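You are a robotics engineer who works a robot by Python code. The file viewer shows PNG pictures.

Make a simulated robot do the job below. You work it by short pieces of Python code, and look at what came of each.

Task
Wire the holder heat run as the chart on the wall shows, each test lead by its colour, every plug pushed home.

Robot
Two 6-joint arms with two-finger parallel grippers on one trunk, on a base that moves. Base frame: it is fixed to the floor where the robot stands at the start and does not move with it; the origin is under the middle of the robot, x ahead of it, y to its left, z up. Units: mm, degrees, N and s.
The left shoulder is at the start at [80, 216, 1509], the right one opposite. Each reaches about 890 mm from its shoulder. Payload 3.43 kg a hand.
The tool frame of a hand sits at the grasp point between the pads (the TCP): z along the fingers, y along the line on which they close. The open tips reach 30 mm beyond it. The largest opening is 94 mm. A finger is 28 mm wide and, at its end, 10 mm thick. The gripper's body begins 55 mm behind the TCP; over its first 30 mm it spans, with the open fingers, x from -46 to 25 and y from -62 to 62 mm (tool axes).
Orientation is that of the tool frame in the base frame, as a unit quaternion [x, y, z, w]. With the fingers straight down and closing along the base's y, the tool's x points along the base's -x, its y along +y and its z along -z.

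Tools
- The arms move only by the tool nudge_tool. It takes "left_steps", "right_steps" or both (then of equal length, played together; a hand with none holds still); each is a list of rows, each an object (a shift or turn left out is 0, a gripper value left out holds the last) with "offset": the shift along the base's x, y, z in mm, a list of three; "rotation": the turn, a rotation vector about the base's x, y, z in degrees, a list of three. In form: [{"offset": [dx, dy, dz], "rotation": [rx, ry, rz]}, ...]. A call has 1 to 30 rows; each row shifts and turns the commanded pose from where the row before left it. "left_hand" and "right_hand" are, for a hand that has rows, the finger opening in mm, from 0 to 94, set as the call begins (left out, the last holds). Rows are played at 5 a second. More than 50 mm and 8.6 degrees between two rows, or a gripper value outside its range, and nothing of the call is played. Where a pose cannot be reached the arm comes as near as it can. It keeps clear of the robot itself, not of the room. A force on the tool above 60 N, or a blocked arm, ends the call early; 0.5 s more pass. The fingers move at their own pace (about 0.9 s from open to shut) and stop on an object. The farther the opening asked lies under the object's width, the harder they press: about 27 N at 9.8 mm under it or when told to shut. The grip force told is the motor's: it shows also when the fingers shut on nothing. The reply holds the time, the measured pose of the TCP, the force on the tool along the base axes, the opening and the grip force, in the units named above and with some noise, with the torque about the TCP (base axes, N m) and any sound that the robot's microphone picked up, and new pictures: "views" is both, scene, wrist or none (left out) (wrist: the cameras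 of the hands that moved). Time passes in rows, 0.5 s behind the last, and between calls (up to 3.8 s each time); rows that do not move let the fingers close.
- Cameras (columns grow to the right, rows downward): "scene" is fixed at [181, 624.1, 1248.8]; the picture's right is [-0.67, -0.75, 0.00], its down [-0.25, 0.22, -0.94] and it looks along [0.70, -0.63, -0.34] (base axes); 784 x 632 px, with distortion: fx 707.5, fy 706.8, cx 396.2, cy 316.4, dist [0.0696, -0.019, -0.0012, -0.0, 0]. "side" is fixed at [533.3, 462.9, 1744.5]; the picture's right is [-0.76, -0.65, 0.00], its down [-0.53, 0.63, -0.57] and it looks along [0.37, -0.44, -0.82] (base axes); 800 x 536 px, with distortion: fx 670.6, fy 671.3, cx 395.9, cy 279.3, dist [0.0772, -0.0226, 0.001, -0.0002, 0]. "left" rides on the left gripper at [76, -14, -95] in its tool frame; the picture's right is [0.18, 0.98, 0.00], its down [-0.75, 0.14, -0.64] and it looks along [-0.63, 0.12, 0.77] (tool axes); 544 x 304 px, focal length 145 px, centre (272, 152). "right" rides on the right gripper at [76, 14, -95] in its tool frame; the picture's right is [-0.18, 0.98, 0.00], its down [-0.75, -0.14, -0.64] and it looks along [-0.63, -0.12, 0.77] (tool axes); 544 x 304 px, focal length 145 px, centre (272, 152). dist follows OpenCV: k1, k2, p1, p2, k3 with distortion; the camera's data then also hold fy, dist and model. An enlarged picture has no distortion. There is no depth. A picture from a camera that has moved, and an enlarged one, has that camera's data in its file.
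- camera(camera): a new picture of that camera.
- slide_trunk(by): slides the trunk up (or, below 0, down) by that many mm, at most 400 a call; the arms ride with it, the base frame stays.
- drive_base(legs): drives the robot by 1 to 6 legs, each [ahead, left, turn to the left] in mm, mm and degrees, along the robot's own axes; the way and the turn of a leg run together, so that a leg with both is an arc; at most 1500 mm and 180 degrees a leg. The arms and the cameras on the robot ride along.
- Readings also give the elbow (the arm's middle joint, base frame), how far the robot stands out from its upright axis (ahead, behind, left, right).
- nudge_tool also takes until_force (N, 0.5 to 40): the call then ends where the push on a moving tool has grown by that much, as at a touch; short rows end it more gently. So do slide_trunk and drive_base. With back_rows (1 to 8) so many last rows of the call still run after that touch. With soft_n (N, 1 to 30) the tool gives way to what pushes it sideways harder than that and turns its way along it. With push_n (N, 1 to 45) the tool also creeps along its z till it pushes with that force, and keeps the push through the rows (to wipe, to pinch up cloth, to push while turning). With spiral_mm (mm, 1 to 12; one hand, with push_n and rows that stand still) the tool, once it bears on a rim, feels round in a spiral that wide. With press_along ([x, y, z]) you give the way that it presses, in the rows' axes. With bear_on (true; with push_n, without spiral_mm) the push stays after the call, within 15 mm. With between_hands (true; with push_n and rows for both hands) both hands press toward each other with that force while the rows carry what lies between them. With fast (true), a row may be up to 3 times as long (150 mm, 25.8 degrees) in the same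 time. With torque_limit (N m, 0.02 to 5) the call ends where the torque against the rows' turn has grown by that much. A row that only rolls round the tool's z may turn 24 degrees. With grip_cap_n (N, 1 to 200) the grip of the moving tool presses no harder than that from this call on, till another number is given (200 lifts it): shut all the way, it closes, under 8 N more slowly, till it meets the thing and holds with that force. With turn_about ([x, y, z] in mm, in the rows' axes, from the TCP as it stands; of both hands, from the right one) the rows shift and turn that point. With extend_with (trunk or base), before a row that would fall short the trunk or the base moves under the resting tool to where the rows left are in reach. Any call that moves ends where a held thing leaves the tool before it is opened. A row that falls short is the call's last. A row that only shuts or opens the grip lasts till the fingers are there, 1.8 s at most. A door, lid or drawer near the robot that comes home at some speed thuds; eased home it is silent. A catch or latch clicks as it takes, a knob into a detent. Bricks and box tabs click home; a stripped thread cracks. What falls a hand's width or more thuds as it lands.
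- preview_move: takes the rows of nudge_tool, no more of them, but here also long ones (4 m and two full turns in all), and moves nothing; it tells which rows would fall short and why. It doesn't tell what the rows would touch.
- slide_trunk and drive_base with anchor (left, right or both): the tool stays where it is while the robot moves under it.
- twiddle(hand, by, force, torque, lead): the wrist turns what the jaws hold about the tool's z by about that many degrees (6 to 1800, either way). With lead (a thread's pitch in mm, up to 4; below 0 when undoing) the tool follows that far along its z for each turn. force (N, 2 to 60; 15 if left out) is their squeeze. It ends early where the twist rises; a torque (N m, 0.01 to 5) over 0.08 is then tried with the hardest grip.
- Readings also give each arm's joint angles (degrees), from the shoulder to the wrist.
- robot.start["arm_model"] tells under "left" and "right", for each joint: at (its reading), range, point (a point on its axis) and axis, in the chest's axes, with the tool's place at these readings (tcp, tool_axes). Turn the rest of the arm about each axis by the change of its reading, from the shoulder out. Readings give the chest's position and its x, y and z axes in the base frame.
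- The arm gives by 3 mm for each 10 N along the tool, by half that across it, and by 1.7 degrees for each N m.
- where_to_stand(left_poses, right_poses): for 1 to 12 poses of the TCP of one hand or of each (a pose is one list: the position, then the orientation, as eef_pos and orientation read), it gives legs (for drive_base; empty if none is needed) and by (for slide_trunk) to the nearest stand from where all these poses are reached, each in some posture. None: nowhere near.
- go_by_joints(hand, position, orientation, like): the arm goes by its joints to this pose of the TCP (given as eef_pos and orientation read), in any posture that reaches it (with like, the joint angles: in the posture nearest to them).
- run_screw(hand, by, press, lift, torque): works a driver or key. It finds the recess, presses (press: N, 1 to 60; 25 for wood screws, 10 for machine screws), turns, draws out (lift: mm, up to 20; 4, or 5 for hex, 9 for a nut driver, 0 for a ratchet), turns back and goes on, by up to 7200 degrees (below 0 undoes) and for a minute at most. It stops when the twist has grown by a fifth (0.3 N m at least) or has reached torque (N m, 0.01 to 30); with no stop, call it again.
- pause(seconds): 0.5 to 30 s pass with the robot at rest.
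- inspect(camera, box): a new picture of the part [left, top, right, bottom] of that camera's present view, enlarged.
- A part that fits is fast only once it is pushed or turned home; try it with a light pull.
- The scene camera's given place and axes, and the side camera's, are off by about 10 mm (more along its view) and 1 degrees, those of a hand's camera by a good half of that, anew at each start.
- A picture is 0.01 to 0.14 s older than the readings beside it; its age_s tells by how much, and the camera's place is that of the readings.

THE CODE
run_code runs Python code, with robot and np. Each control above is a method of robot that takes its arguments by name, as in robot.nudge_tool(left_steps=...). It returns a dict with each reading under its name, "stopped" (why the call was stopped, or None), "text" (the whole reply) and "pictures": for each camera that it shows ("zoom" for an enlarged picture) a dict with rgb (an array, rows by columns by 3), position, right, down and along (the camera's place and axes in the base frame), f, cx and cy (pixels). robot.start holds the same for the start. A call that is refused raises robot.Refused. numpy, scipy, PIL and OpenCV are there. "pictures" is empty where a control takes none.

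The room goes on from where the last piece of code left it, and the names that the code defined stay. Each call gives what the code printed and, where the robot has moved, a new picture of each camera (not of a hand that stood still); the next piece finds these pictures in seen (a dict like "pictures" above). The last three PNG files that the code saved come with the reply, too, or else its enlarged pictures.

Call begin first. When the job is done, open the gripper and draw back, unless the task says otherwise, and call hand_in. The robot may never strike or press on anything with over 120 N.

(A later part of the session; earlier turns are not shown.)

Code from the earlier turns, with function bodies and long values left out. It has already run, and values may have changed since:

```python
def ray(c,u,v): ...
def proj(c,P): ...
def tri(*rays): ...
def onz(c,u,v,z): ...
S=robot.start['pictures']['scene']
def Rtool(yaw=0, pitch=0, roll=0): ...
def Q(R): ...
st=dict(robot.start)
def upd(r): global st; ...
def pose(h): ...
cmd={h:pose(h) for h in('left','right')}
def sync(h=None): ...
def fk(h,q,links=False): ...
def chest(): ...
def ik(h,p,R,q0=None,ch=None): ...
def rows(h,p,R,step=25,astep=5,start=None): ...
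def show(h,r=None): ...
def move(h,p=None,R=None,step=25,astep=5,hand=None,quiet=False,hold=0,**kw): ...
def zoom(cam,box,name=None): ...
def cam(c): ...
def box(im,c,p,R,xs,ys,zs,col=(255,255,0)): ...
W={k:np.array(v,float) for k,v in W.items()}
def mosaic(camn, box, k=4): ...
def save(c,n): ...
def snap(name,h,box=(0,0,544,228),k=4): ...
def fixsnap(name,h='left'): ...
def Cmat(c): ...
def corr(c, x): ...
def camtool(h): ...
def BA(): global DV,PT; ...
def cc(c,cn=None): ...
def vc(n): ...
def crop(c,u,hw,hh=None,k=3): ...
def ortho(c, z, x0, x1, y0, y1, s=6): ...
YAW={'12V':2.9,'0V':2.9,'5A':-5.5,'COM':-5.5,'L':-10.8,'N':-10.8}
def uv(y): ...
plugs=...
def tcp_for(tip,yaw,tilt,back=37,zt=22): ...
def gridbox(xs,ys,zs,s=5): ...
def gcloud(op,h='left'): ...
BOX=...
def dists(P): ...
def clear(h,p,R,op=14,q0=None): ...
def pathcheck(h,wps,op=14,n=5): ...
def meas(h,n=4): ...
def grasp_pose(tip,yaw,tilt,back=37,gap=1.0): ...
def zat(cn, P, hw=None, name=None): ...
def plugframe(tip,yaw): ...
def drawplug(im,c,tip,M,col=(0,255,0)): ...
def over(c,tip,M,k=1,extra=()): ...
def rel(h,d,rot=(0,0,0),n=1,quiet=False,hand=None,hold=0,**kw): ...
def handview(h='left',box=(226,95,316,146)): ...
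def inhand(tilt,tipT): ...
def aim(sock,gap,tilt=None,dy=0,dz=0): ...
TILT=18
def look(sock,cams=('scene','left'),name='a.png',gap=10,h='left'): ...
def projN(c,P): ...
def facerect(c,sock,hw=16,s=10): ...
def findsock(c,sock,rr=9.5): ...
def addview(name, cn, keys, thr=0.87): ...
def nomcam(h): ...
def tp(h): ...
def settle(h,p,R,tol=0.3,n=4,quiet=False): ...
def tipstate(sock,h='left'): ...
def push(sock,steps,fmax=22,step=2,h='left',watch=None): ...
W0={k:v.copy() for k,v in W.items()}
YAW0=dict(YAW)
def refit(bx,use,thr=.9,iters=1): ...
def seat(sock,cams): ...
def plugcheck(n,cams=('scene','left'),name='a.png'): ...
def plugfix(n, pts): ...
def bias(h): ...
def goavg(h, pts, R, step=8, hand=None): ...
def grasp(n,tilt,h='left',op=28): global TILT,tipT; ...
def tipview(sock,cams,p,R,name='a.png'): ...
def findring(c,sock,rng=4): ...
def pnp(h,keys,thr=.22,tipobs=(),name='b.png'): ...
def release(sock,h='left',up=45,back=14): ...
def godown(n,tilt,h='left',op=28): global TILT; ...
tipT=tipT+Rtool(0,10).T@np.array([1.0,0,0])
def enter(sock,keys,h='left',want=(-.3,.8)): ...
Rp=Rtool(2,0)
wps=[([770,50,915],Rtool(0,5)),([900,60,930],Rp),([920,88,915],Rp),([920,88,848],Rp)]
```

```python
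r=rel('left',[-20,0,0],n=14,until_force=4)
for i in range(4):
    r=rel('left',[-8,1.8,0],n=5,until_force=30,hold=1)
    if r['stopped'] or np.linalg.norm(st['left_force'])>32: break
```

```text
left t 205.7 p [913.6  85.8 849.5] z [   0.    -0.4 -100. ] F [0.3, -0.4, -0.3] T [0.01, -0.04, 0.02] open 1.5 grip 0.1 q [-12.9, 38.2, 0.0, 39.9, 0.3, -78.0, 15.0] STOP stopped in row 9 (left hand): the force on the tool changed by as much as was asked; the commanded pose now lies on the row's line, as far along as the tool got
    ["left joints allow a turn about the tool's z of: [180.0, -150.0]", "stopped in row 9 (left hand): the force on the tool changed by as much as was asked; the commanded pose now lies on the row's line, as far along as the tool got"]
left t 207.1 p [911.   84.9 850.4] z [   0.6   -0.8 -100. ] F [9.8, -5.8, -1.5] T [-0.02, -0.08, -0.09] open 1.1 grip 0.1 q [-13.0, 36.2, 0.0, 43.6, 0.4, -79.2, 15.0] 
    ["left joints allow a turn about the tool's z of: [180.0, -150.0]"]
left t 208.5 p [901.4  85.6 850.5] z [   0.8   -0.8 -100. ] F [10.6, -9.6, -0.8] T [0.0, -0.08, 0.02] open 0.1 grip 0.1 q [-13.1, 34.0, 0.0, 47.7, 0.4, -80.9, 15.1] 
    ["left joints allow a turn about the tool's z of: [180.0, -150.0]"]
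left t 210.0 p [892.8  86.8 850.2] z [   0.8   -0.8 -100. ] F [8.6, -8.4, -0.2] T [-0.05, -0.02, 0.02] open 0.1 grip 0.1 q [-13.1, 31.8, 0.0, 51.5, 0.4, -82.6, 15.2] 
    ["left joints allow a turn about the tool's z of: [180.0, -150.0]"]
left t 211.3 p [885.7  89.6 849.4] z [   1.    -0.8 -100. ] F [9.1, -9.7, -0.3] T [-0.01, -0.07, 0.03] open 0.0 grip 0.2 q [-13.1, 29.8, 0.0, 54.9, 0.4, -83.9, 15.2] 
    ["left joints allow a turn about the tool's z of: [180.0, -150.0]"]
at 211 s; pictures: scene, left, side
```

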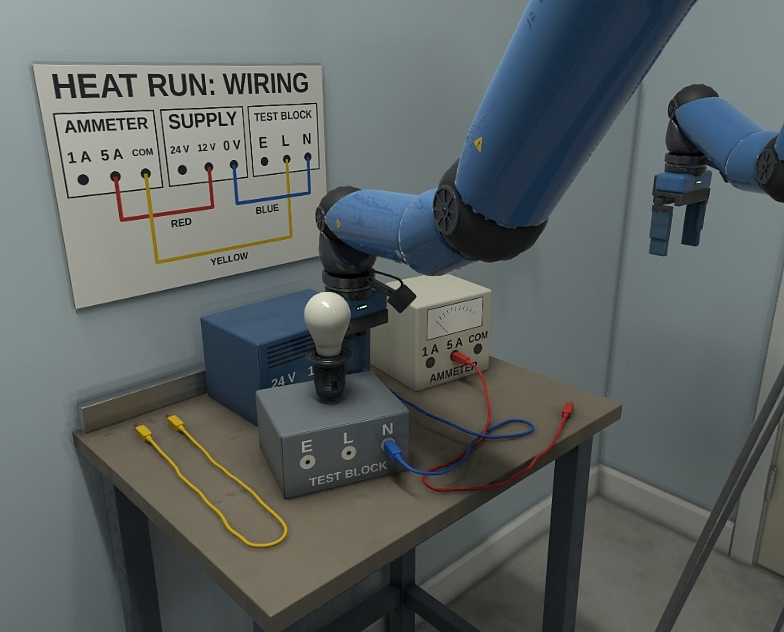

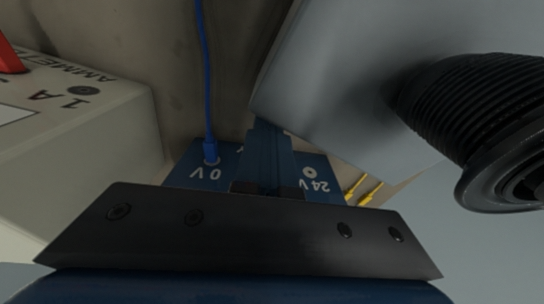

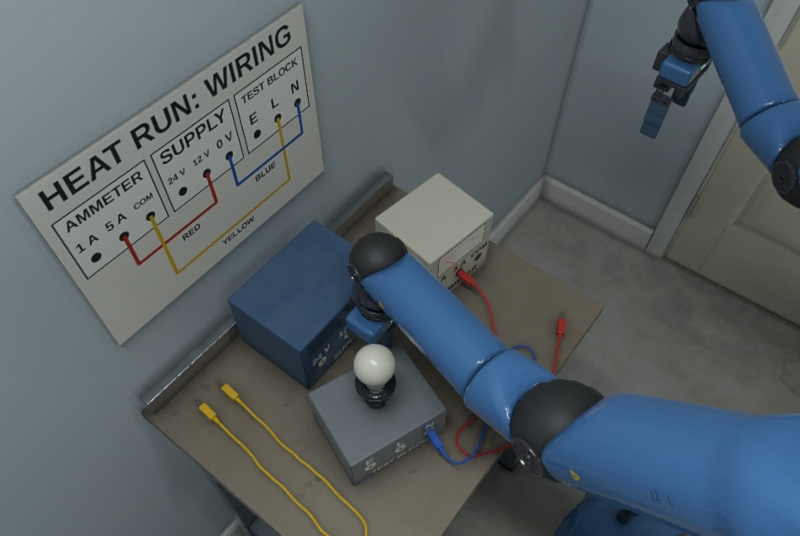

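```python
rel('left',[16,-12,0],n=4);rel('left',[0,-15,75],n=8)
cmd['left']=((tp('left')[0]+pose('left')[0])/2,Rp)
Sc=cc(S,'scene');e=onz(Sc,307,462,804.4);l=onz(Sc,348,453,804.4);d=e-l;yw=np.degrees(np.arctan2(d[1],d[0]))-90;print(e,l,yw)
for i,k in enumerate(['N','L','E']): W[k]=l+uv(yw+90)*49.9*(i-1);YAW[k]=yw
refit('block',[('scene','E'),('scene','L'),('side','E'),('side','L')],iters=2)
def corners(bx):
    o,yw,xs,ys,top=BOX[bx];return np.array([o+uv(yw)[:2]*x+uv(yw+90)[:2]*y for x in xs for y in ys])
print(corners('block'),'centre moved',corners('block').mean(0)-(W0['L'][:2]+uv(YAW0['L'])[:2]*64))
zat('side',[700,-150,766],hw=70,name='b.png');plugcheck('r2',cams=('scene','side'))
```

```text
left t 212.4 p [897.   81.  849.8] z [   0.    -0.4 -100. ] F [0.0, 0.0, 0.0] T [0.0, -0.03, 0.03] open 1.9 grip 0.1 q [-13.7, 33.9, 0.0, 47.7, 0.2, -81.5, 15.8] 
    ["left joints allow a turn about the tool's z of: [180.0, -150.0]"]
left t 214.5 p [897.2  66.3 924.6] z [   0.    -0.4 -100. ] F [-0.6, -0.3, 0.3] T [0.03, 0.02, -0.01] open 1.9 grip 0.0 q [-15.2, 32.4, 0.0, 63.7, 0.2, -95.9, 17.4] 
    ["left joints allow a turn about the tool's z of: [190.0, -150.0]"]
[778.1 235.4 804.4] [763.1 188.1 804.4] -17.589862865321905
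  scene E 0.99 [-0.8  0.1]
  scene L 0.99 [-0.8  0.1]
  side E 0.98 [-0.7 -0. ]
  side L 0.99 [-0.7 -0.1]
block moved [-0.2 -0.7 -0. ] total [-15.   13.7   0.1] -6.7 res 0.4
  scene E 0.99 [-0.1 -0. ]
  scene L 0.99 [-0. -0.]
  side E 0.98 [ 0.1 -0.1]
  side L 0.99 [-0.  -0.2]
block moved [-0.  0. -0.] total [-15.   13.7   0.1] -6.7 res 0.5
[[739.1 112.6]
 [786.6 262.2]
 [861.1  73.8]
 [908.6 223.5]] centre moved [-16.9   6.4]
at 214 s; pictures: scene, left, side, b.png, a.png
```

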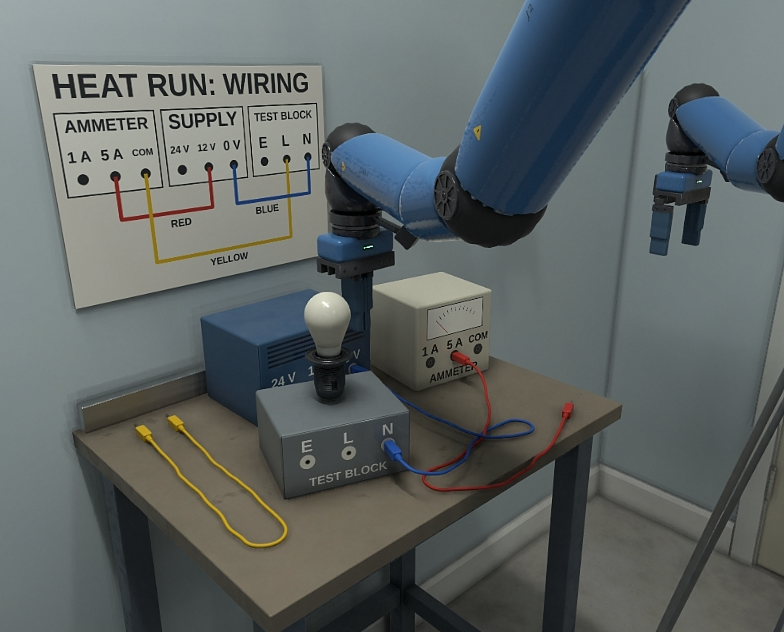

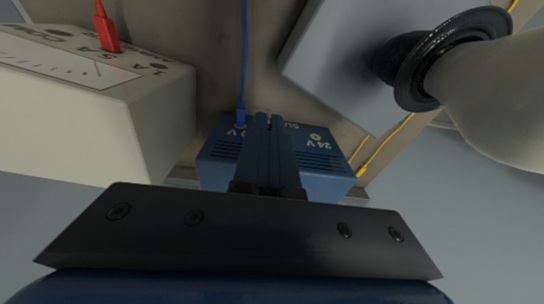

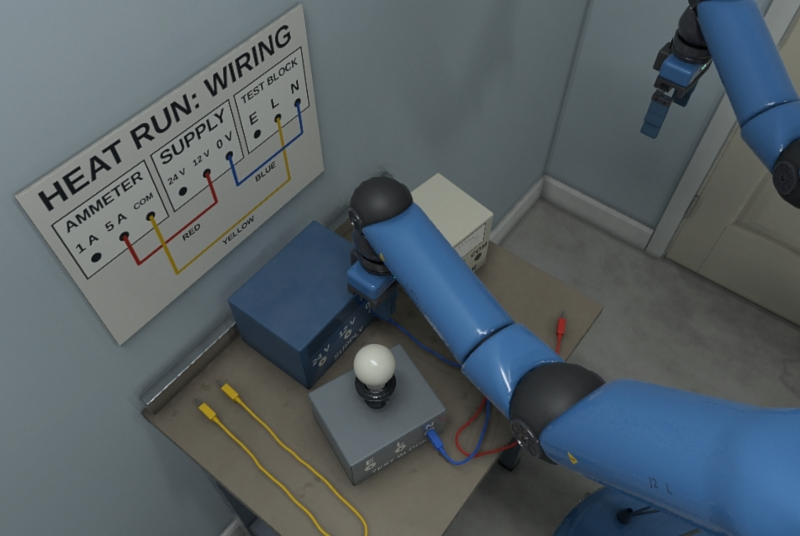

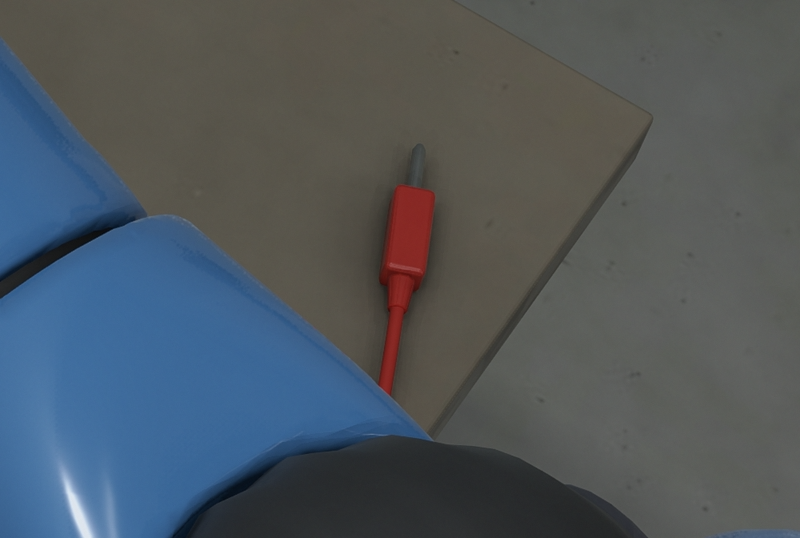

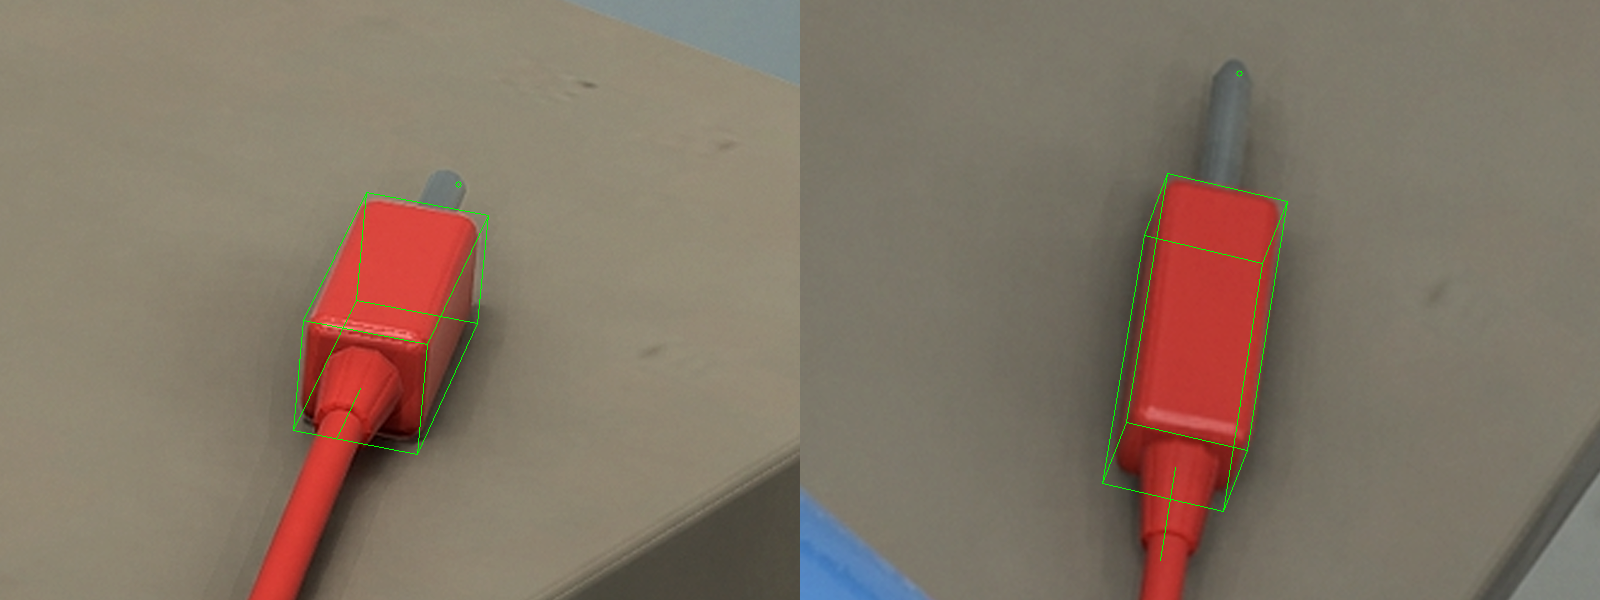

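```python
plugfix('r2',[((446,176),(339,420)),((1235,61),(1167,542))])
pg,Rg=grasp_pose(*plugs['r2'],12)
wps=[([860,20,935],Rp),([790,-40,930],Rtool(-20,8)),(pg+[0,0,80],Rg),(pg+[0,0,30],Rg)];pathcheck('left',wps,28)
for w in wps[:2]: move('left',*w,quiet=True)
move('left',[770,-100,925],Rtool(-50,10),hand=28)
zat('scene',[760,0,780],hw=110,name='a.png');zat('side',[760,40,780],hw=110,name='b.png')
```

```text
[ 719.8 -189.5  765.7] [ 694.9 -138.5  765.7] 56.7
[ 719.2 -190.   765.7] [ 693.8 -137.8  765.7] 58.1
(array([ 719.5, -189.7,  765.7]), -64.0320715311649)
[860  20 935] {'fing': ('amm', 43.6), 'fing2': ('amm', 43.6), 'body': ('bulb', 40.0), 'cam': ('bulb', 75.9), 'arm': ('bulb', 98), 'ik': 0, 'q5': -101}
[790 -40 930] {'fing': ('amm', 44.4), 'fing2': ('amm', 44.4), 'body': ('bulb', 77.4), 'cam': ('bulb', 125.9), 'arm': ('bulb', 123), 'ik': 0, 'q5': -100}
[ 700.8 -151.3  873.2] {'fing': ('table', 80.9), 'fing2': ('amm', 95.4), 'body': ('amm', 118.3), 'cam': ('table', 164.7), 'arm': ('bulb', 170), 'ik': 0, 'q5': -95}
[ 700.8 -151.3  823.2] {'fing': ('table', 30.9), 'fing2': ('amm', 150.0), 'body': ('table', 112.0), 'cam': ('table', 114.7), 'arm': ('amm', 181), 'ik': 0, 'q5': -83}
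left t 218.7 p [ 771.2 -101.9  924.9] z [ 10.7 -12.9 -98.6] F [0.5, -0.8, -0.2] T [0.01, 0.0, 0.01] open 27.9 grip 0.1 q [-37.1, 19.8, 0.0, 83.5, 2.2, -93.8, -12.2] 
    ["left joints allow a turn about the tool's z of: [160.0, -180.0]"]
at 219 s; pictures: scene, left, side, a.png, b.png
```

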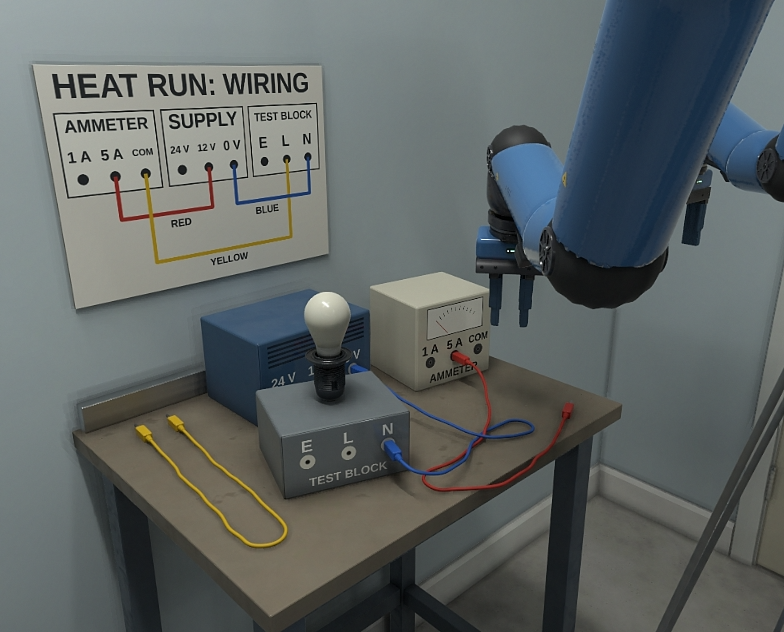

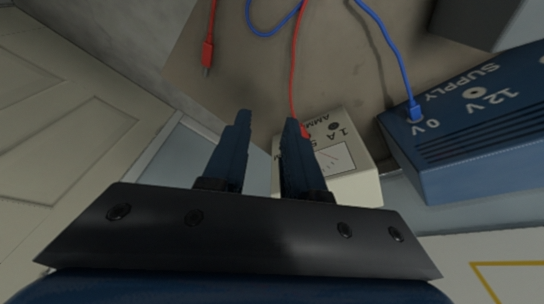

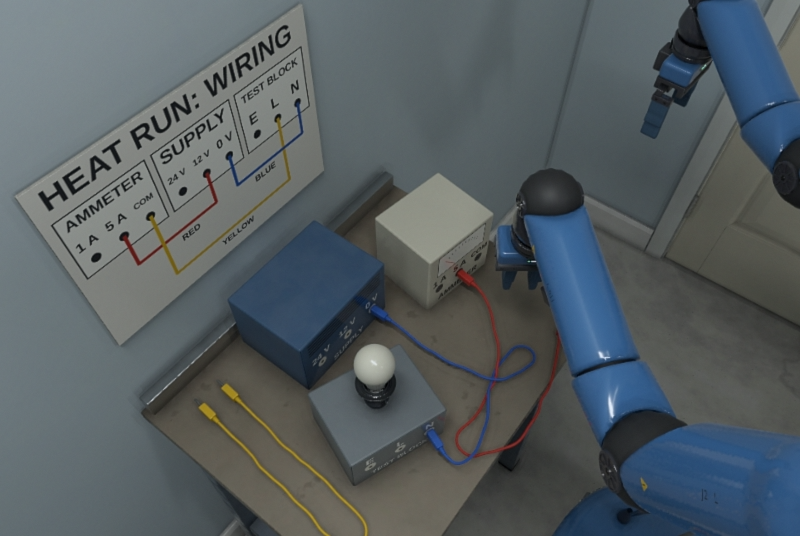

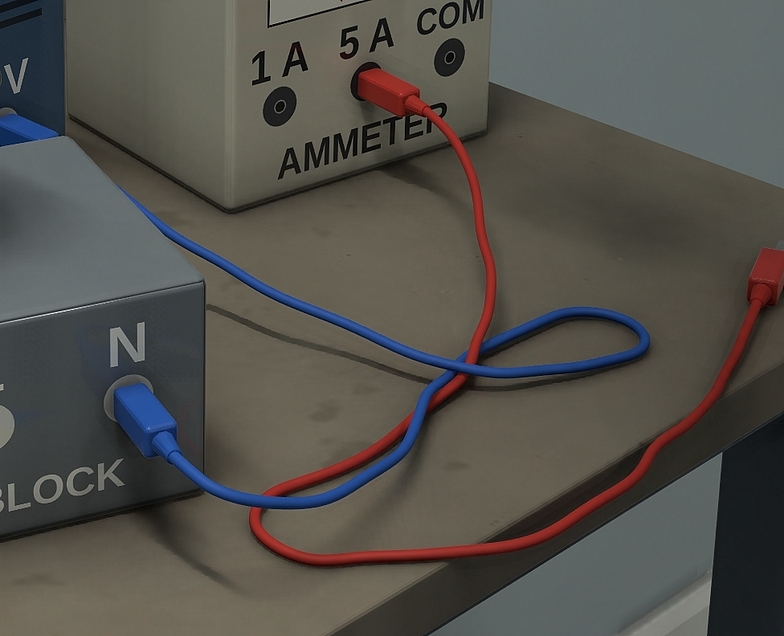

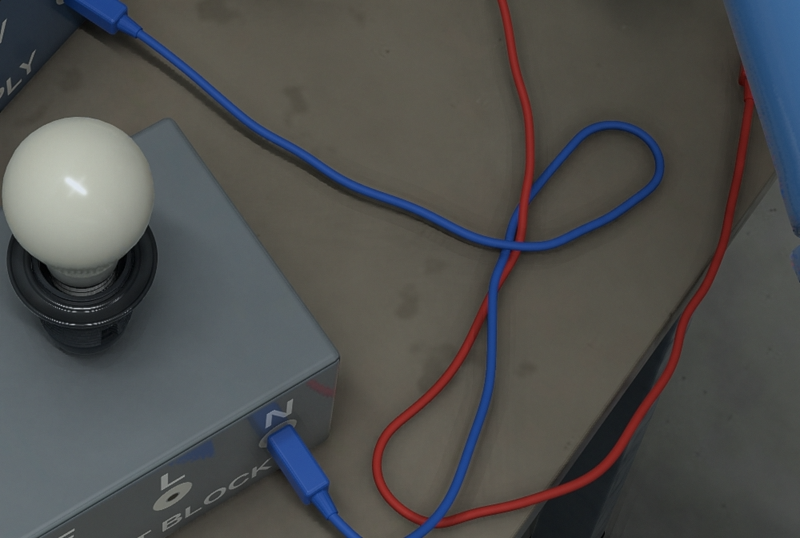

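```python
move('left',pg+[0,0,80],Rg,quiet=True);move('left',pg+[0,0,30],Rg,quiet=True)
def closeup(n,tilt,h='left',lift=30):
    global tipT
    rel(h,[0,0,0],hand=0,hold=3);p,Rg=cmd[h]
    tipT=Rg.T@(np.r_[plugs[n][0][:2],765.7]-p);tipT[1]=0;print('tipT',tipT)
    rel(h,[0,0,lift],n=4)
    save(over(handview(h,box=(214,100,322,160)),*inhand(tilt,tipT),2),'a.png')
godown('r2',12);closeup('r2',12)
```

```text
bias [ 0.7 -1.4 -2. ] sd [0.3 0.2 0.4] rot [-0.   0.3 -0.2]
left t 226.4 p [ 701.4 -152.2  791.3] z [  8.6 -18.8 -97.8] F [-1.0, -0.7, 1.3] T [-0.03, -0.02, 0.0] open 27.9 grip 0.0 q [-46.0, 17.7, 0.0, 62.3, 4.1, -68.8, -18.9] STOP stopped in row 9 (left hand): the force on the tool changed by as much as was asked; the commanded pose now lies on the row's line, as far along as the tool got
    ["left joints allow a turn about the tool's z of: [150.0, -190.0]", "stopped in row 9 (left hand): the force on the tool changed by as much as was asked; the commanded pose now lies on the row's line, as far along as the tool got"]
touch at [ 700.3 -151.2  791.3] planned [ 700.8 -151.3  793.2] corner z 759.1
left t 228.3 p [ 701.8 -152.7  793.2] z [  8.6 -18.9 -97.8] F [-0.1, 0.1, 0.4] T [0.0, -0.02, 0.04] open 11.0 grip 26.5 q [-46.0, 17.8, 0.0, 62.3, 4.0, -68.9, -18.4] 
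    ["left joints allow a turn about the tool's z of: [150.0, -190.0]"]
tipT [-36.1   0.   35.5]
left t 229.5 p [ 701.4 -149.7  823. ] z [  8.9 -18.9 -97.8] F [0.9, -0.1, -0.3] T [0.03, -0.01, -0.03] open 11.0 grip 27.5 q [-45.9, 15.9, 0.0, 70.6, 3.9, -75.3, -17.9] 
    ["left joints allow a turn about the tool's z of: [150.0, -190.0]"]
at 230 s; pictures: scene, left, side, a.png
```

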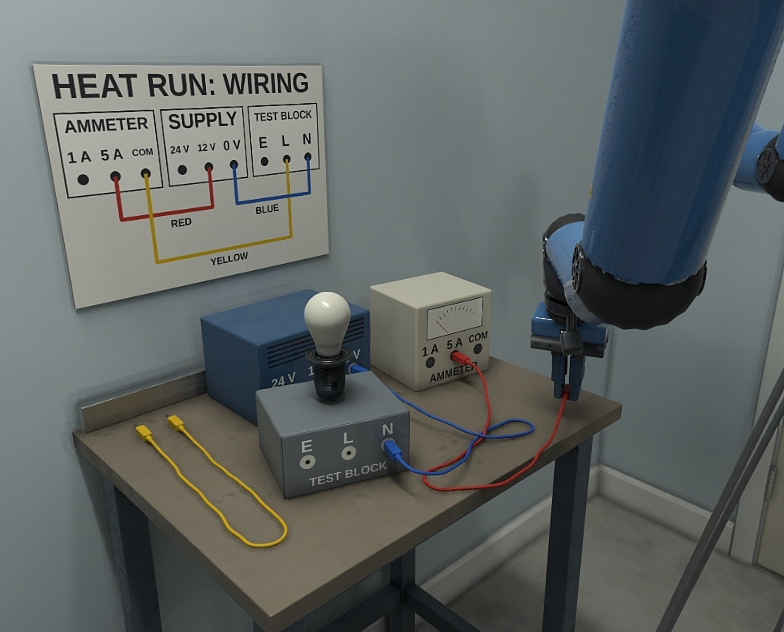

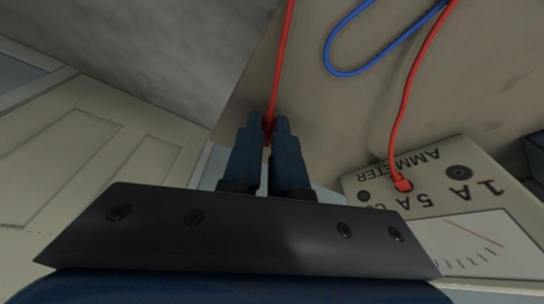

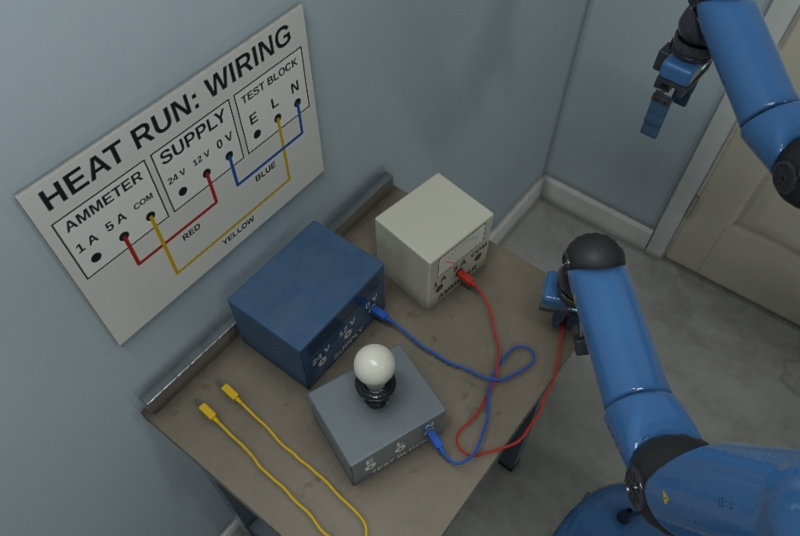

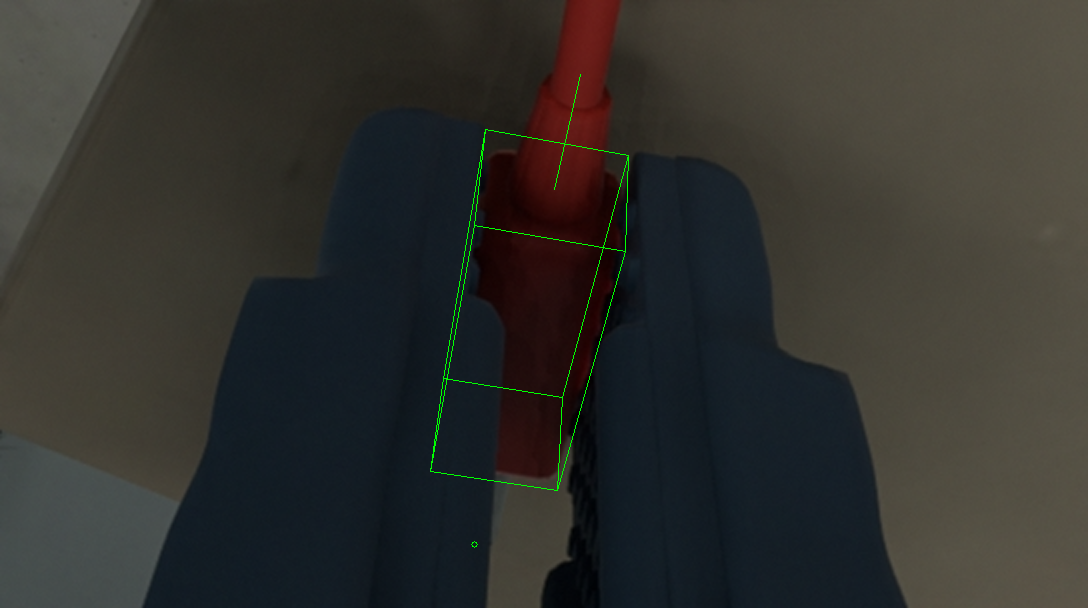

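```python
p12,R12=aim('12V',8)
wps=[([755,-115,875],Rtool(-50,12)),([815,-20,880],Rtool(-12,12)),([865,28,862],R12),([895,58,848],R12),(p12+[0,-6,4],R12)];pathcheck('left',wps+[aim('12V',8),aim('12V',-18)])
for w in wps[:4]:
    r=move('left',*w,step=10,astep=4,until_force=5)
    if r['stopped']: break
```

```text
[ 755 -115  875] {'fing': ('table', 41.1), 'fing2': ('amm', 106.0), 'body': ('amm', 97.6), 'cam': ('table', 125.0), 'arm': ('amm', 179), 'ik': 0, 'q5': -83}
[815 -20 880] {'fing': ('amm', 64.4), 'fing2': ('amm', 64.4), 'body': ('amm', 72.3), 'cam': ('block', 139.8), 'arm': ('bulb', 119), 'ik': 0, 'q5': -85}
[865  28 862] {'fing': ('block', 27.2), 'fing2': ('block', 27.2), 'body': ('amm', 34.7), 'cam': ('block', 100.5), 'arm': ('bulb', 71), 'ik': 0, 'q5': -84}
[895  58 848] {'fing': ('block', 9.2), 'fing2': ('block', 9.2), 'body': ('amm', 34.6), 'cam': ('block', 68.3), 'arm': ('bulb', 40), 'ik': 0, 'q5': -79}
[899.2  89.1 835.4] {'fing': ('block', 7.1), 'fing2': ('block', 7.1), 'body': ('bulb', 9.1), 'cam': ('bulb', 44.2), 'arm': ('bulb', 13), 'ik': 0, 'q5': -74}
[899.2  95.1 831.4] {'fing': ('block', 4.5), 'fing2': ('block', 4.5), 'body': ('bulb', 4.2), 'cam': ('bulb', 38.2), 'arm': ('bulb', 6), 'ik': 0, 'q5': -72}
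[925.1  96.5 831.4] {'fing': ('supply', 5.9), 'fing2': ('supply', 5.9), 'body': ('bulb', 4.3), 'cam': ('bulb', 38.2), 'arm': ('bulb', 7), 'ik': 0, 'q5': -71}
left t 233.3 p [ 755.6 -113.8  876.3] z [ 13.2 -15.6 -97.9] F [0.2, 0.4, -0.5] T [0.01, -0.02, 0.02] open 11.0 grip 27.0 q [-39.5, 17.5, 0.0, 77.9, 2.0, -83.8, -10.0] 
    ["left joints allow a turn about the tool's z of: [160.0, -180.0]"]
left t 238.3 p [813.7 -20.3 880.6] z [ 20.2  -3.9 -97.9] F [-0.2, 0.2, -0.8] T [-0.02, -0.02, 0.02] open 11.0 grip 26.5 q [-29.2, 16.9, 0.0, 79.6, -3.8, -85.1, 17.5] 
    ["left joints allow a turn about the tool's z of: [190.0, -150.0]"]
left t 241.6 p [865.   27.8 862.2] z [ 21.2   1.2 -97.7] F [0.1, -0.3, -0.1] T [0.01, 0.0, -0.04] open 11.0 grip 27.2 q [-22.4, 22.0, 0.0, 68.7, -5.4, -79.8, 26.5] 
    ["left joints allow a turn about the tool's z of: [190.0, -140.0]"]
left t 243.8 p [895.2  58.2 849. ] z [ 21.1   1.2 -97.8] F [-0.4, 0.8, -0.4] T [0.01, -0.01, -0.01] open 11.0 grip 27.1 q [-17.9, 26.0, 0.0, 59.8, -4.6, -74.6, 22.4] 
    ["left joints allow a turn about the tool's z of: [190.0, -150.0]"]
at 244 s; pictures: scene, left, side
```

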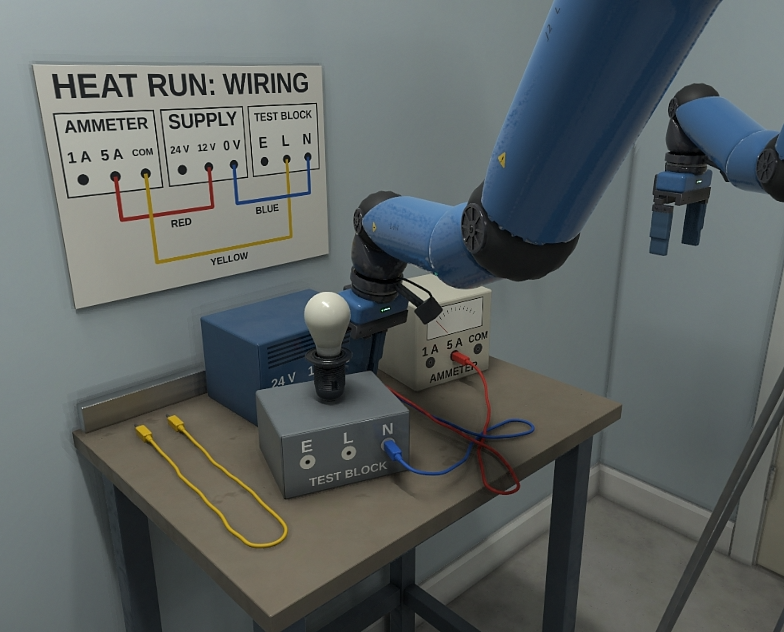

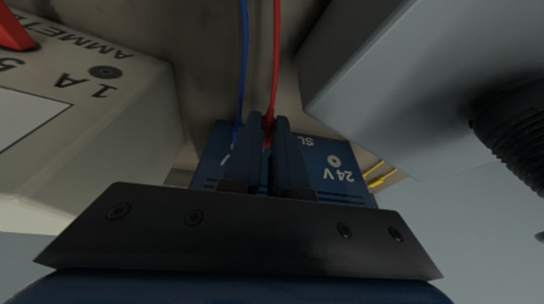

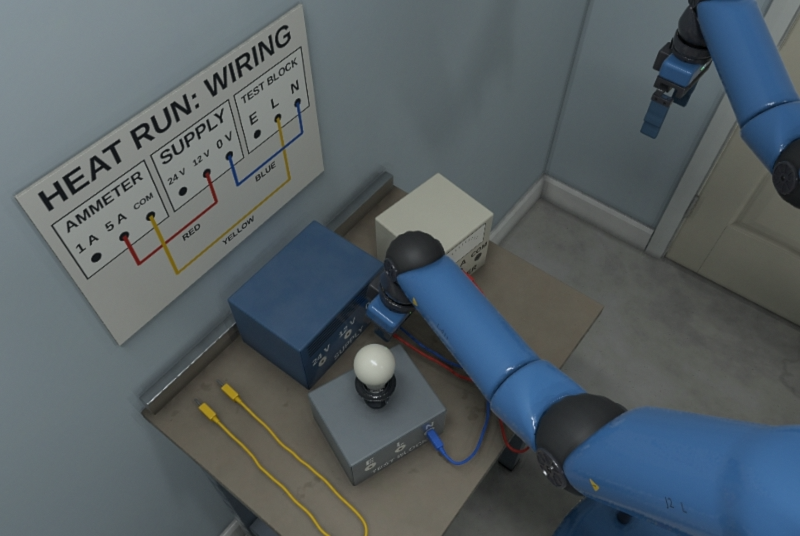

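```python
ROLL=0
def aim(sock,gap,tilt=None,dy=0,dz=0):
    R=Rtool(YAW[sock],tilt if tilt is not None else TILT,ROLL);a=uv(YAW[sock])
    return W[sock]-a*gap+uv(YAW[sock]+90)*dy+[0,0,dz]-R@tipT,R
for ROLL in(0,8,12,16):
    print(ROLL,aim('12V',0)[1][:,2]*100)
    for g in(7,-18): print('  ',clear('left',*aim('12V',g),11))
```

```text
0 [ 20.8   1.1 -97.8]
   {'fing': ('block', 5.9), 'fing2': ('block', 5.9), 'body': ('bulb', 4.2), 'cam': ('bulb', 38.2), 'arm': ('bulb', 6), 'ik': 0.0, 'q5': -71}
   {'fing': ('supply', 5.9), 'fing2': ('supply', 5.9), 'body': ('bulb', 11.2), 'cam': ('bulb', 38.2), 'arm': ('bulb', 11), 'ik': 0.0, 'q5': -68}
8 [ 20.   14.7 -96.9]
   {'fing': ('block', 8.1), 'fing2': ('block', 8.1), 'body': ('bulb', 19.4), 'cam': ('block', 41.5), 'arm': ('bulb', 25), 'ik': 0.0, 'q5': -73}
   {'fing': ('supply', 5.9), 'fing2': ('supply', 5.9), 'body': ('supply', 8.4), 'cam': ('block', 39.7), 'arm': ('bulb', 28), 'ik': 0.0, 'q5': -68}
12 [ 19.7  21.4 -95.7]
   {'fing': ('block', 9.3), 'fing2': ('block', 9.3), 'body': ('supply', 19.8), 'cam': ('block', 42.8), 'arm': ('bulb', 35), 'ik': 0.0, 'q5': -73}
   {'fing': ('supply', 5.9), 'fing2': ('supply', 5.9), 'body': ('supply', 6.0), 'cam': ('block', 40.0), 'arm': ('bulb', 38), 'ik': 0.0, 'q5': -68}
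16 [ 19.3  28.  -94. ]
   {'fing': ('block', 10.5), 'fing2': ('block', 10.5), 'body': ('supply', 18.9), 'cam': ('block', 44.4), 'arm': ('bulb', 46), 'ik': 0.0, 'q5': -73}
   {'fing': ('supply', 5.9), 'fing2': ('supply', 5.9), 'body': ('supply', 3.2), 'cam': ('block', 40.5), 'arm': ('bulb', 48), 'ik': 0.0, 'q5': -67}
at 244 s; pictures: none, as the robot has not moved
```

```python
ROLL=8;p12,R12=aim('12V',8)
wps=[(p12+[0,-22,8],R12),(p12+[0,-10,2],R12)];pathcheck('left',wps+[(p12,R12)],11)
for w in wps:
    r=move('left',*w,step=5,astep=2,until_force=4)
    assert not r['stopped']
r=move('left',p12,R12,step=3,until_force=4);print(bias('left'))
p,R=pnp('left',['12V','24V','0V'],name='b.png');tipview('12V',['side','left'],p,R)
```

```text
[899.4  69.3 839.1] {'fing': ('block', 14.9), 'fing2': ('block', 14.9), 'body': ('supply', 27.1), 'cam': ('block', 58.3), 'arm': ('bulb', 41), 'ik': 0, 'q5': -75}
[899.4  81.3 833.1] {'fing': ('block', 10.7), 'fing2': ('block', 10.7), 'body': ('supply', 23.1), 'cam': ('block', 47.2), 'arm': ('bulb', 33), 'ik': 0, 'q5': -74}
[899.4  91.3 831.1] {'fing': ('block', 7.2), 'fing2': ('block', 7.2), 'body': ('bulb', 18.9), 'cam': ('block', 41.6), 'arm': ('bulb', 25), 'ik': 0, 'q5': -73}
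left t 245.1 p [899.9  66.9 839.6] z [ 20.3  15.1 -96.7] F [-0.3, -0.2, -0.1] T [-0.02, 0.0, -0.02] open 11.0 grip 26.6 q [-19.6, 29.1, 0.0, 53.0, -12.7, -74.3, 24.9] 
    ["left joints allow a turn about the tool's z of: [190.0, -140.0]"]
left t 246.1 p [899.   81.6 833.8] z [ 20.1  14.9 -96.8] F [-0.1, -1.0, 0.7] T [-0.05, 0.0, 0.0] open 11.0 grip 27.3 q [-18.3, 28.5, 0.0, 52.7, -12.4, -73.1, 23.8] 
    ["left joints allow a turn about the tool's z of: [190.0, -140.0]"]
left t 247.3 p [898.3  90.7 833.3] z [ 20.3  14.7 -96.8] F [0.2, -1.5, -0.3] T [-0.08, 0.0, 0.05] open 11.0 grip 26.7 q [-17.2, 27.6, 0.0, 54.1, -12.2, -73.4, 22.6] 
    ["left joints allow a turn about the tool's z of: [190.0, -150.0]"]
[-1.7  0.1  2.5]
  12V 0.32 [-0.2  1.3]
  24V 0.78 [-0.7  0.8]
  0V 0.64 [-0.1  1.4]
pnp ['12V', '24V', '0V'] [-1.   0.8 -0.5] res [-0.3 -0.5  0.8  0.9  0.1 -1. ]
tip: depth -10.6 side 1.2 up 2.1
at 247 s; pictures: scene, left, side, b.png, a.png
```

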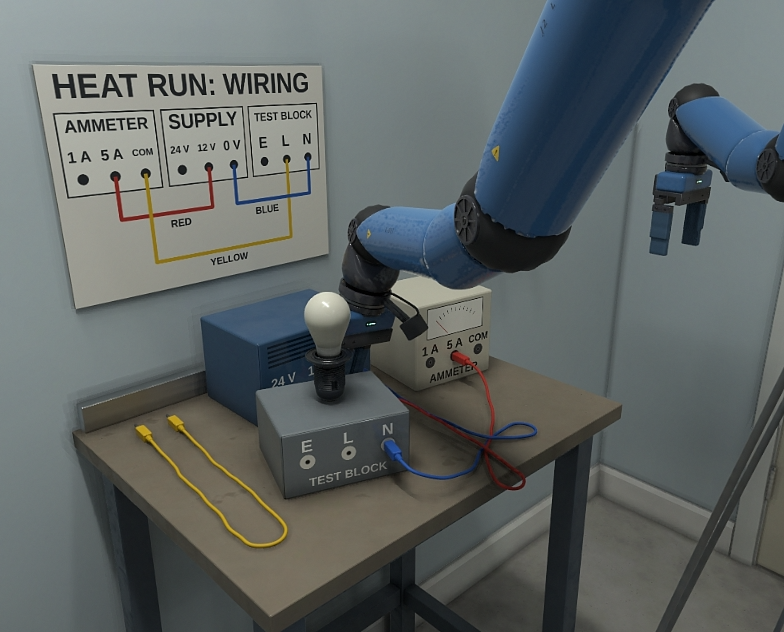

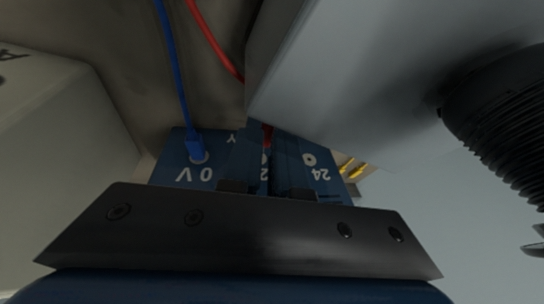

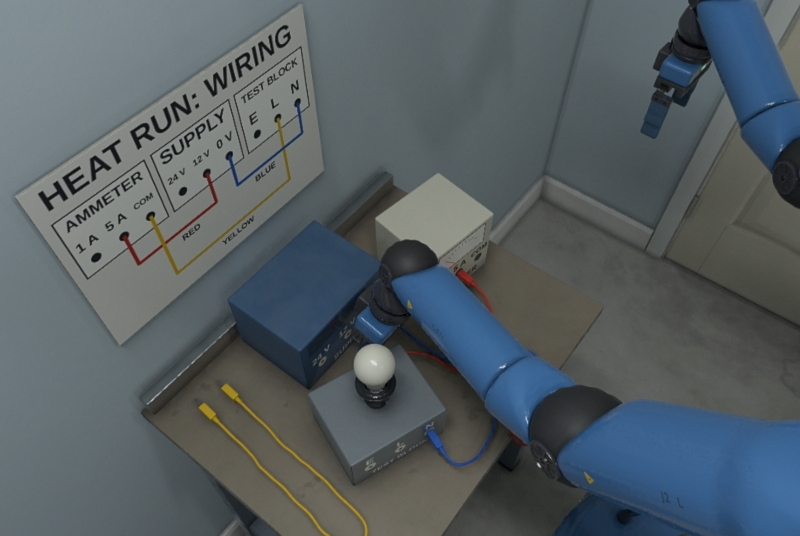

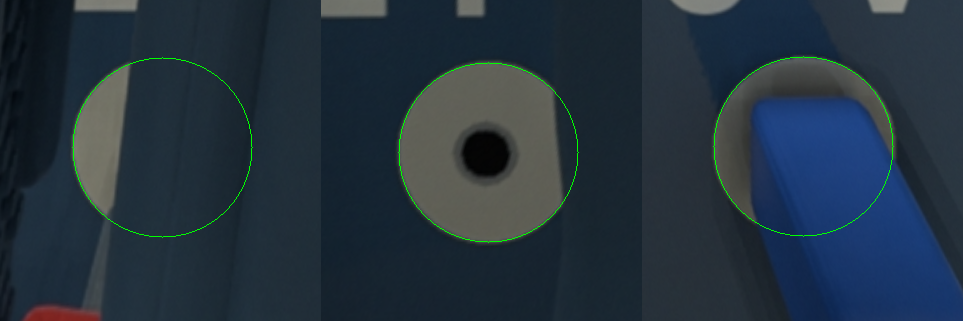

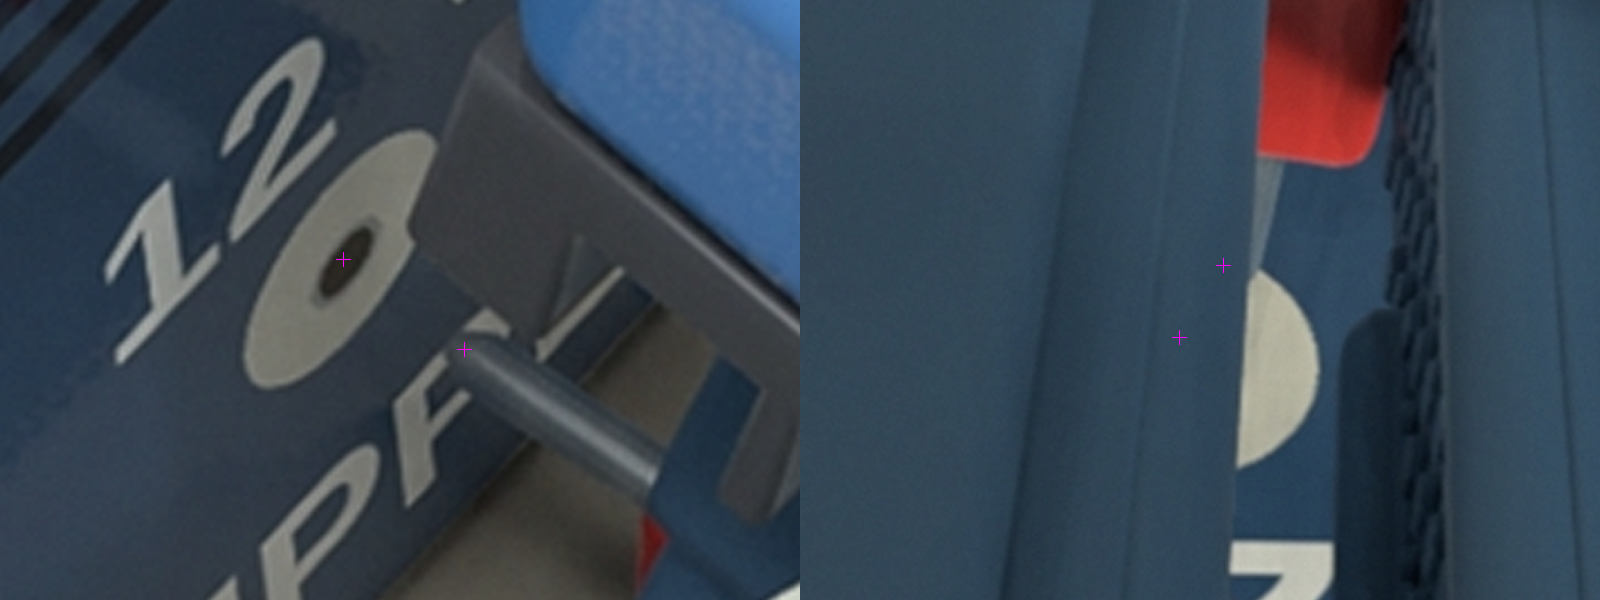

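```python
enter('12V',['12V','24V','0V'],want=(-.3,.7))
```

```text
12V 0.32 [-0.2  1.3]
  24V 0.78 [-0.7  0.8]
  0V 0.64 [-0.1  1.4]
pnp ['12V', '24V', '0V'] [-1.   0.8 -0.5] res [-0.3 -0.5  0.8  0.9  0.1 -1. ]
tip -10.6 1.2 2.1
  12V 0.29 [-1.2  0.5]
  24V 1.0 [-1.7  0.1]
  0V 0.65 [-1.1  0.4]
pnp ['12V', '24V', '0V'] [-1.1  1.7 -0.2] res [-0.2 -0.6  1.1  0.5  0.2 -0.5]
tip -5.3 -0.4 0.7
  12V 0.31 [-2.1 -1.1]
  24V 1.0 [-2.4 -1.6]
  0V 0.61 [-2.4 -1.1]
pnp ['12V', '24V', '0V'] [-0.9  1.8  0.5] res [-0.4 -0.5  1.4  0.8  0.2 -0.4]
tip -1.3 -0.2 -0.1
tip depth 0.9 side -0.9 up 0.6 | F along -1.0 side -1.0 up -0.3 | open 11.0
tip depth 2.1 side -0.3 up 1.4 | F along -1.1 side -1.3 up -0.7 | open 11.0
tip depth 3.7 side -0.6 up -0.2 | F along -1.2 side -1.5 up 0.0 | open 11.0
tip depth 4.5 side -1.9 up 0.8 | F along -1.2 side 0.3 up 0.3 | open 11.0
tip depth 5.6 side -0.8 up -0.9 | F along -1.2 side 1.7 up 1.8 | open 11.0
  12V 0.34 [-0.7 -0.5]
  24V 1.0 [-1.6 -0.9]
  0V 0.66 [-0.3 -0.7]
pnp ['12V', '24V', '0V'] [-1.7  0.4  0.6] res [-0.4 -0.7  1.7  0.6 -0.7 -0.3]
tip: depth 4.9 side -0.1 up 0.5
at 255 s; pictures: scene, left, side, a.png
```

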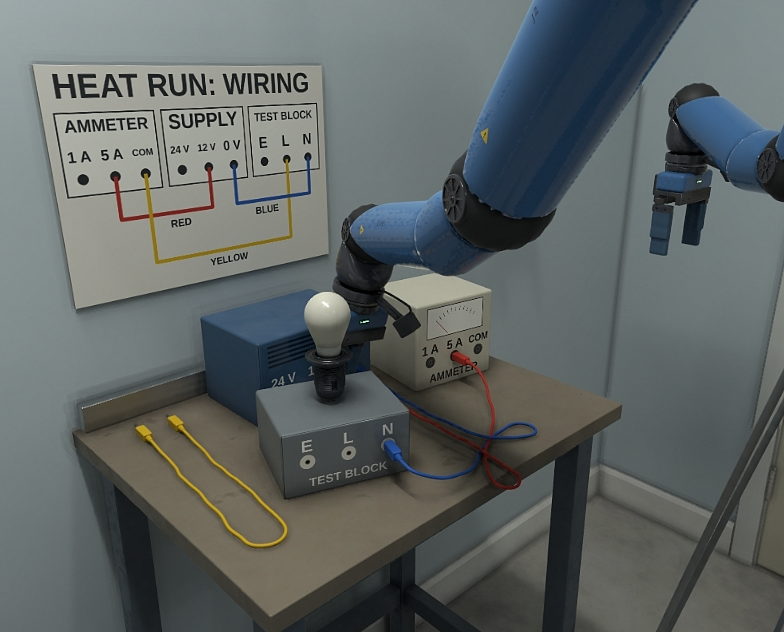

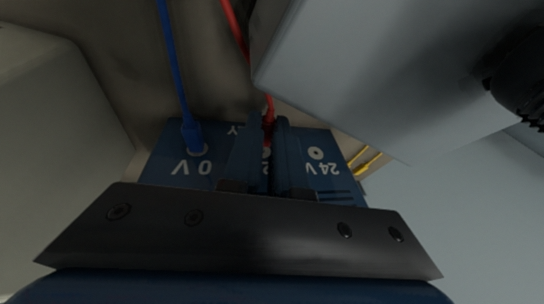

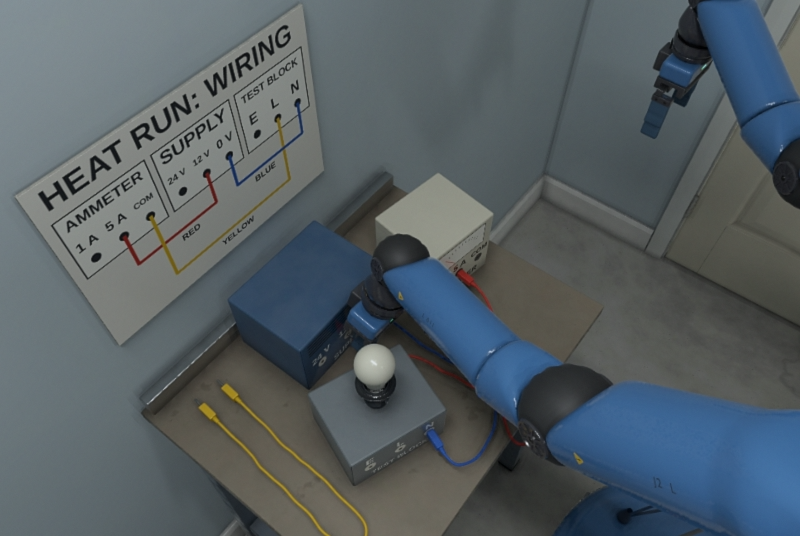

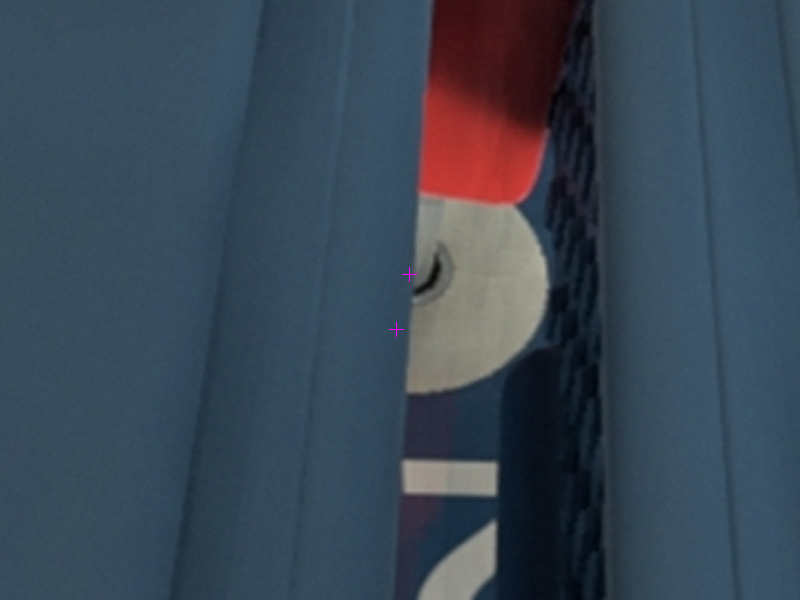

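```python
push('12V',18,fmax=20.5,step=1.6,watch=('side','24V'))
p,R=pnp('left',['24V','0V'],name=None);tipview('12V',['left'],p,R)
```

```text
tip depth 7.3 side -0.4 up 1.1 | F along -4.1 side 1.5 up 1.2 | open 11.0
     box seen off by [-0.  -0.1] 0.98
tip depth 8.5 side -1.8 up 0.9 | F along -1.8 side 0.8 up -0.3 | open 11.0
     box seen off by [-0.  -0.1] 0.98
tip depth 10.0 side -0.4 up -0.2 | F along -2.5 side 1.1 up 1.1 | open 11.0
     box seen off by [-0.  -0.1] 0.98
tip depth 11.8 side -0.6 up 1.4 | F along -4.3 side 0.2 up -1.3 | open 11.0
     box seen off by [-0. -0.] 0.98
tip depth 11.7 side -1.2 up -0.1 | F along -5.3 side 1.2 up 0.9 | open 11.0
     box seen off by [-0. -0.] 0.98
tip depth 12.8 side -0.4 up 0.8 | F along -7.4 side -1.5 up 0.7 | open 11.0
     box seen off by [-0. -0.] 0.98
tip depth 13.2 side -0.9 up 0.1 | F along -9.9 side 0.0 up 2.6 | open 11.0
     box seen off by [-0. -0.] 0.98
tip depth 14.0 side -0.7 up 1.0 | F along -10.9 side 0.8 up 1.0 | open 11.0
     box seen off by [-0. -0.] 0.98
tip depth 17.6 side -0.2 up 0.1 | F along -7.9 side 0.9 up 0.1 | open 11.0
     box seen off by [-0. -0.] 0.98
tip depth 18.8 side -0.9 up 0.6 | F along -7.9 side 0.7 up 0.2 | open 11.0
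     box seen off by [-0. -0.] 0.98
tip depth 17.9 side -1.2 up 0.6 | F along -11.8 side 0.0 up 1.1 | open 11.0
     box seen off by [-0. -0.] 0.98
tip depth 17.4 side -0.7 up 0.9 | F along -15.7 side -0.7 up 1.1 | open 11.0
     box seen off by [-0. -0.] 0.98
tip depth 18.1 side -1.1 up 0.1 | F along -17.6 side 2.9 up 3.1 | open 11.0
     box seen off by [-0. -0.] 0.98
tip depth 17.6 side -0.8 up -0.8 | F along -23.2 side 0.1 up 2.8 | open 11.0
     box seen off by [-0. -0.] 0.98
  24V 1.0 [-1.2 -1.2]
  0V 0.62 [-0.5 -0.8]
pnp ['24V', '0V'] [-0.9  1.   0.3] res [ 0.8  0.6 -0.1 -0.6]
tip: depth 17.2 side -0.1 up 0.5
at 271 s; pictures: scene, left, side, a.png
```

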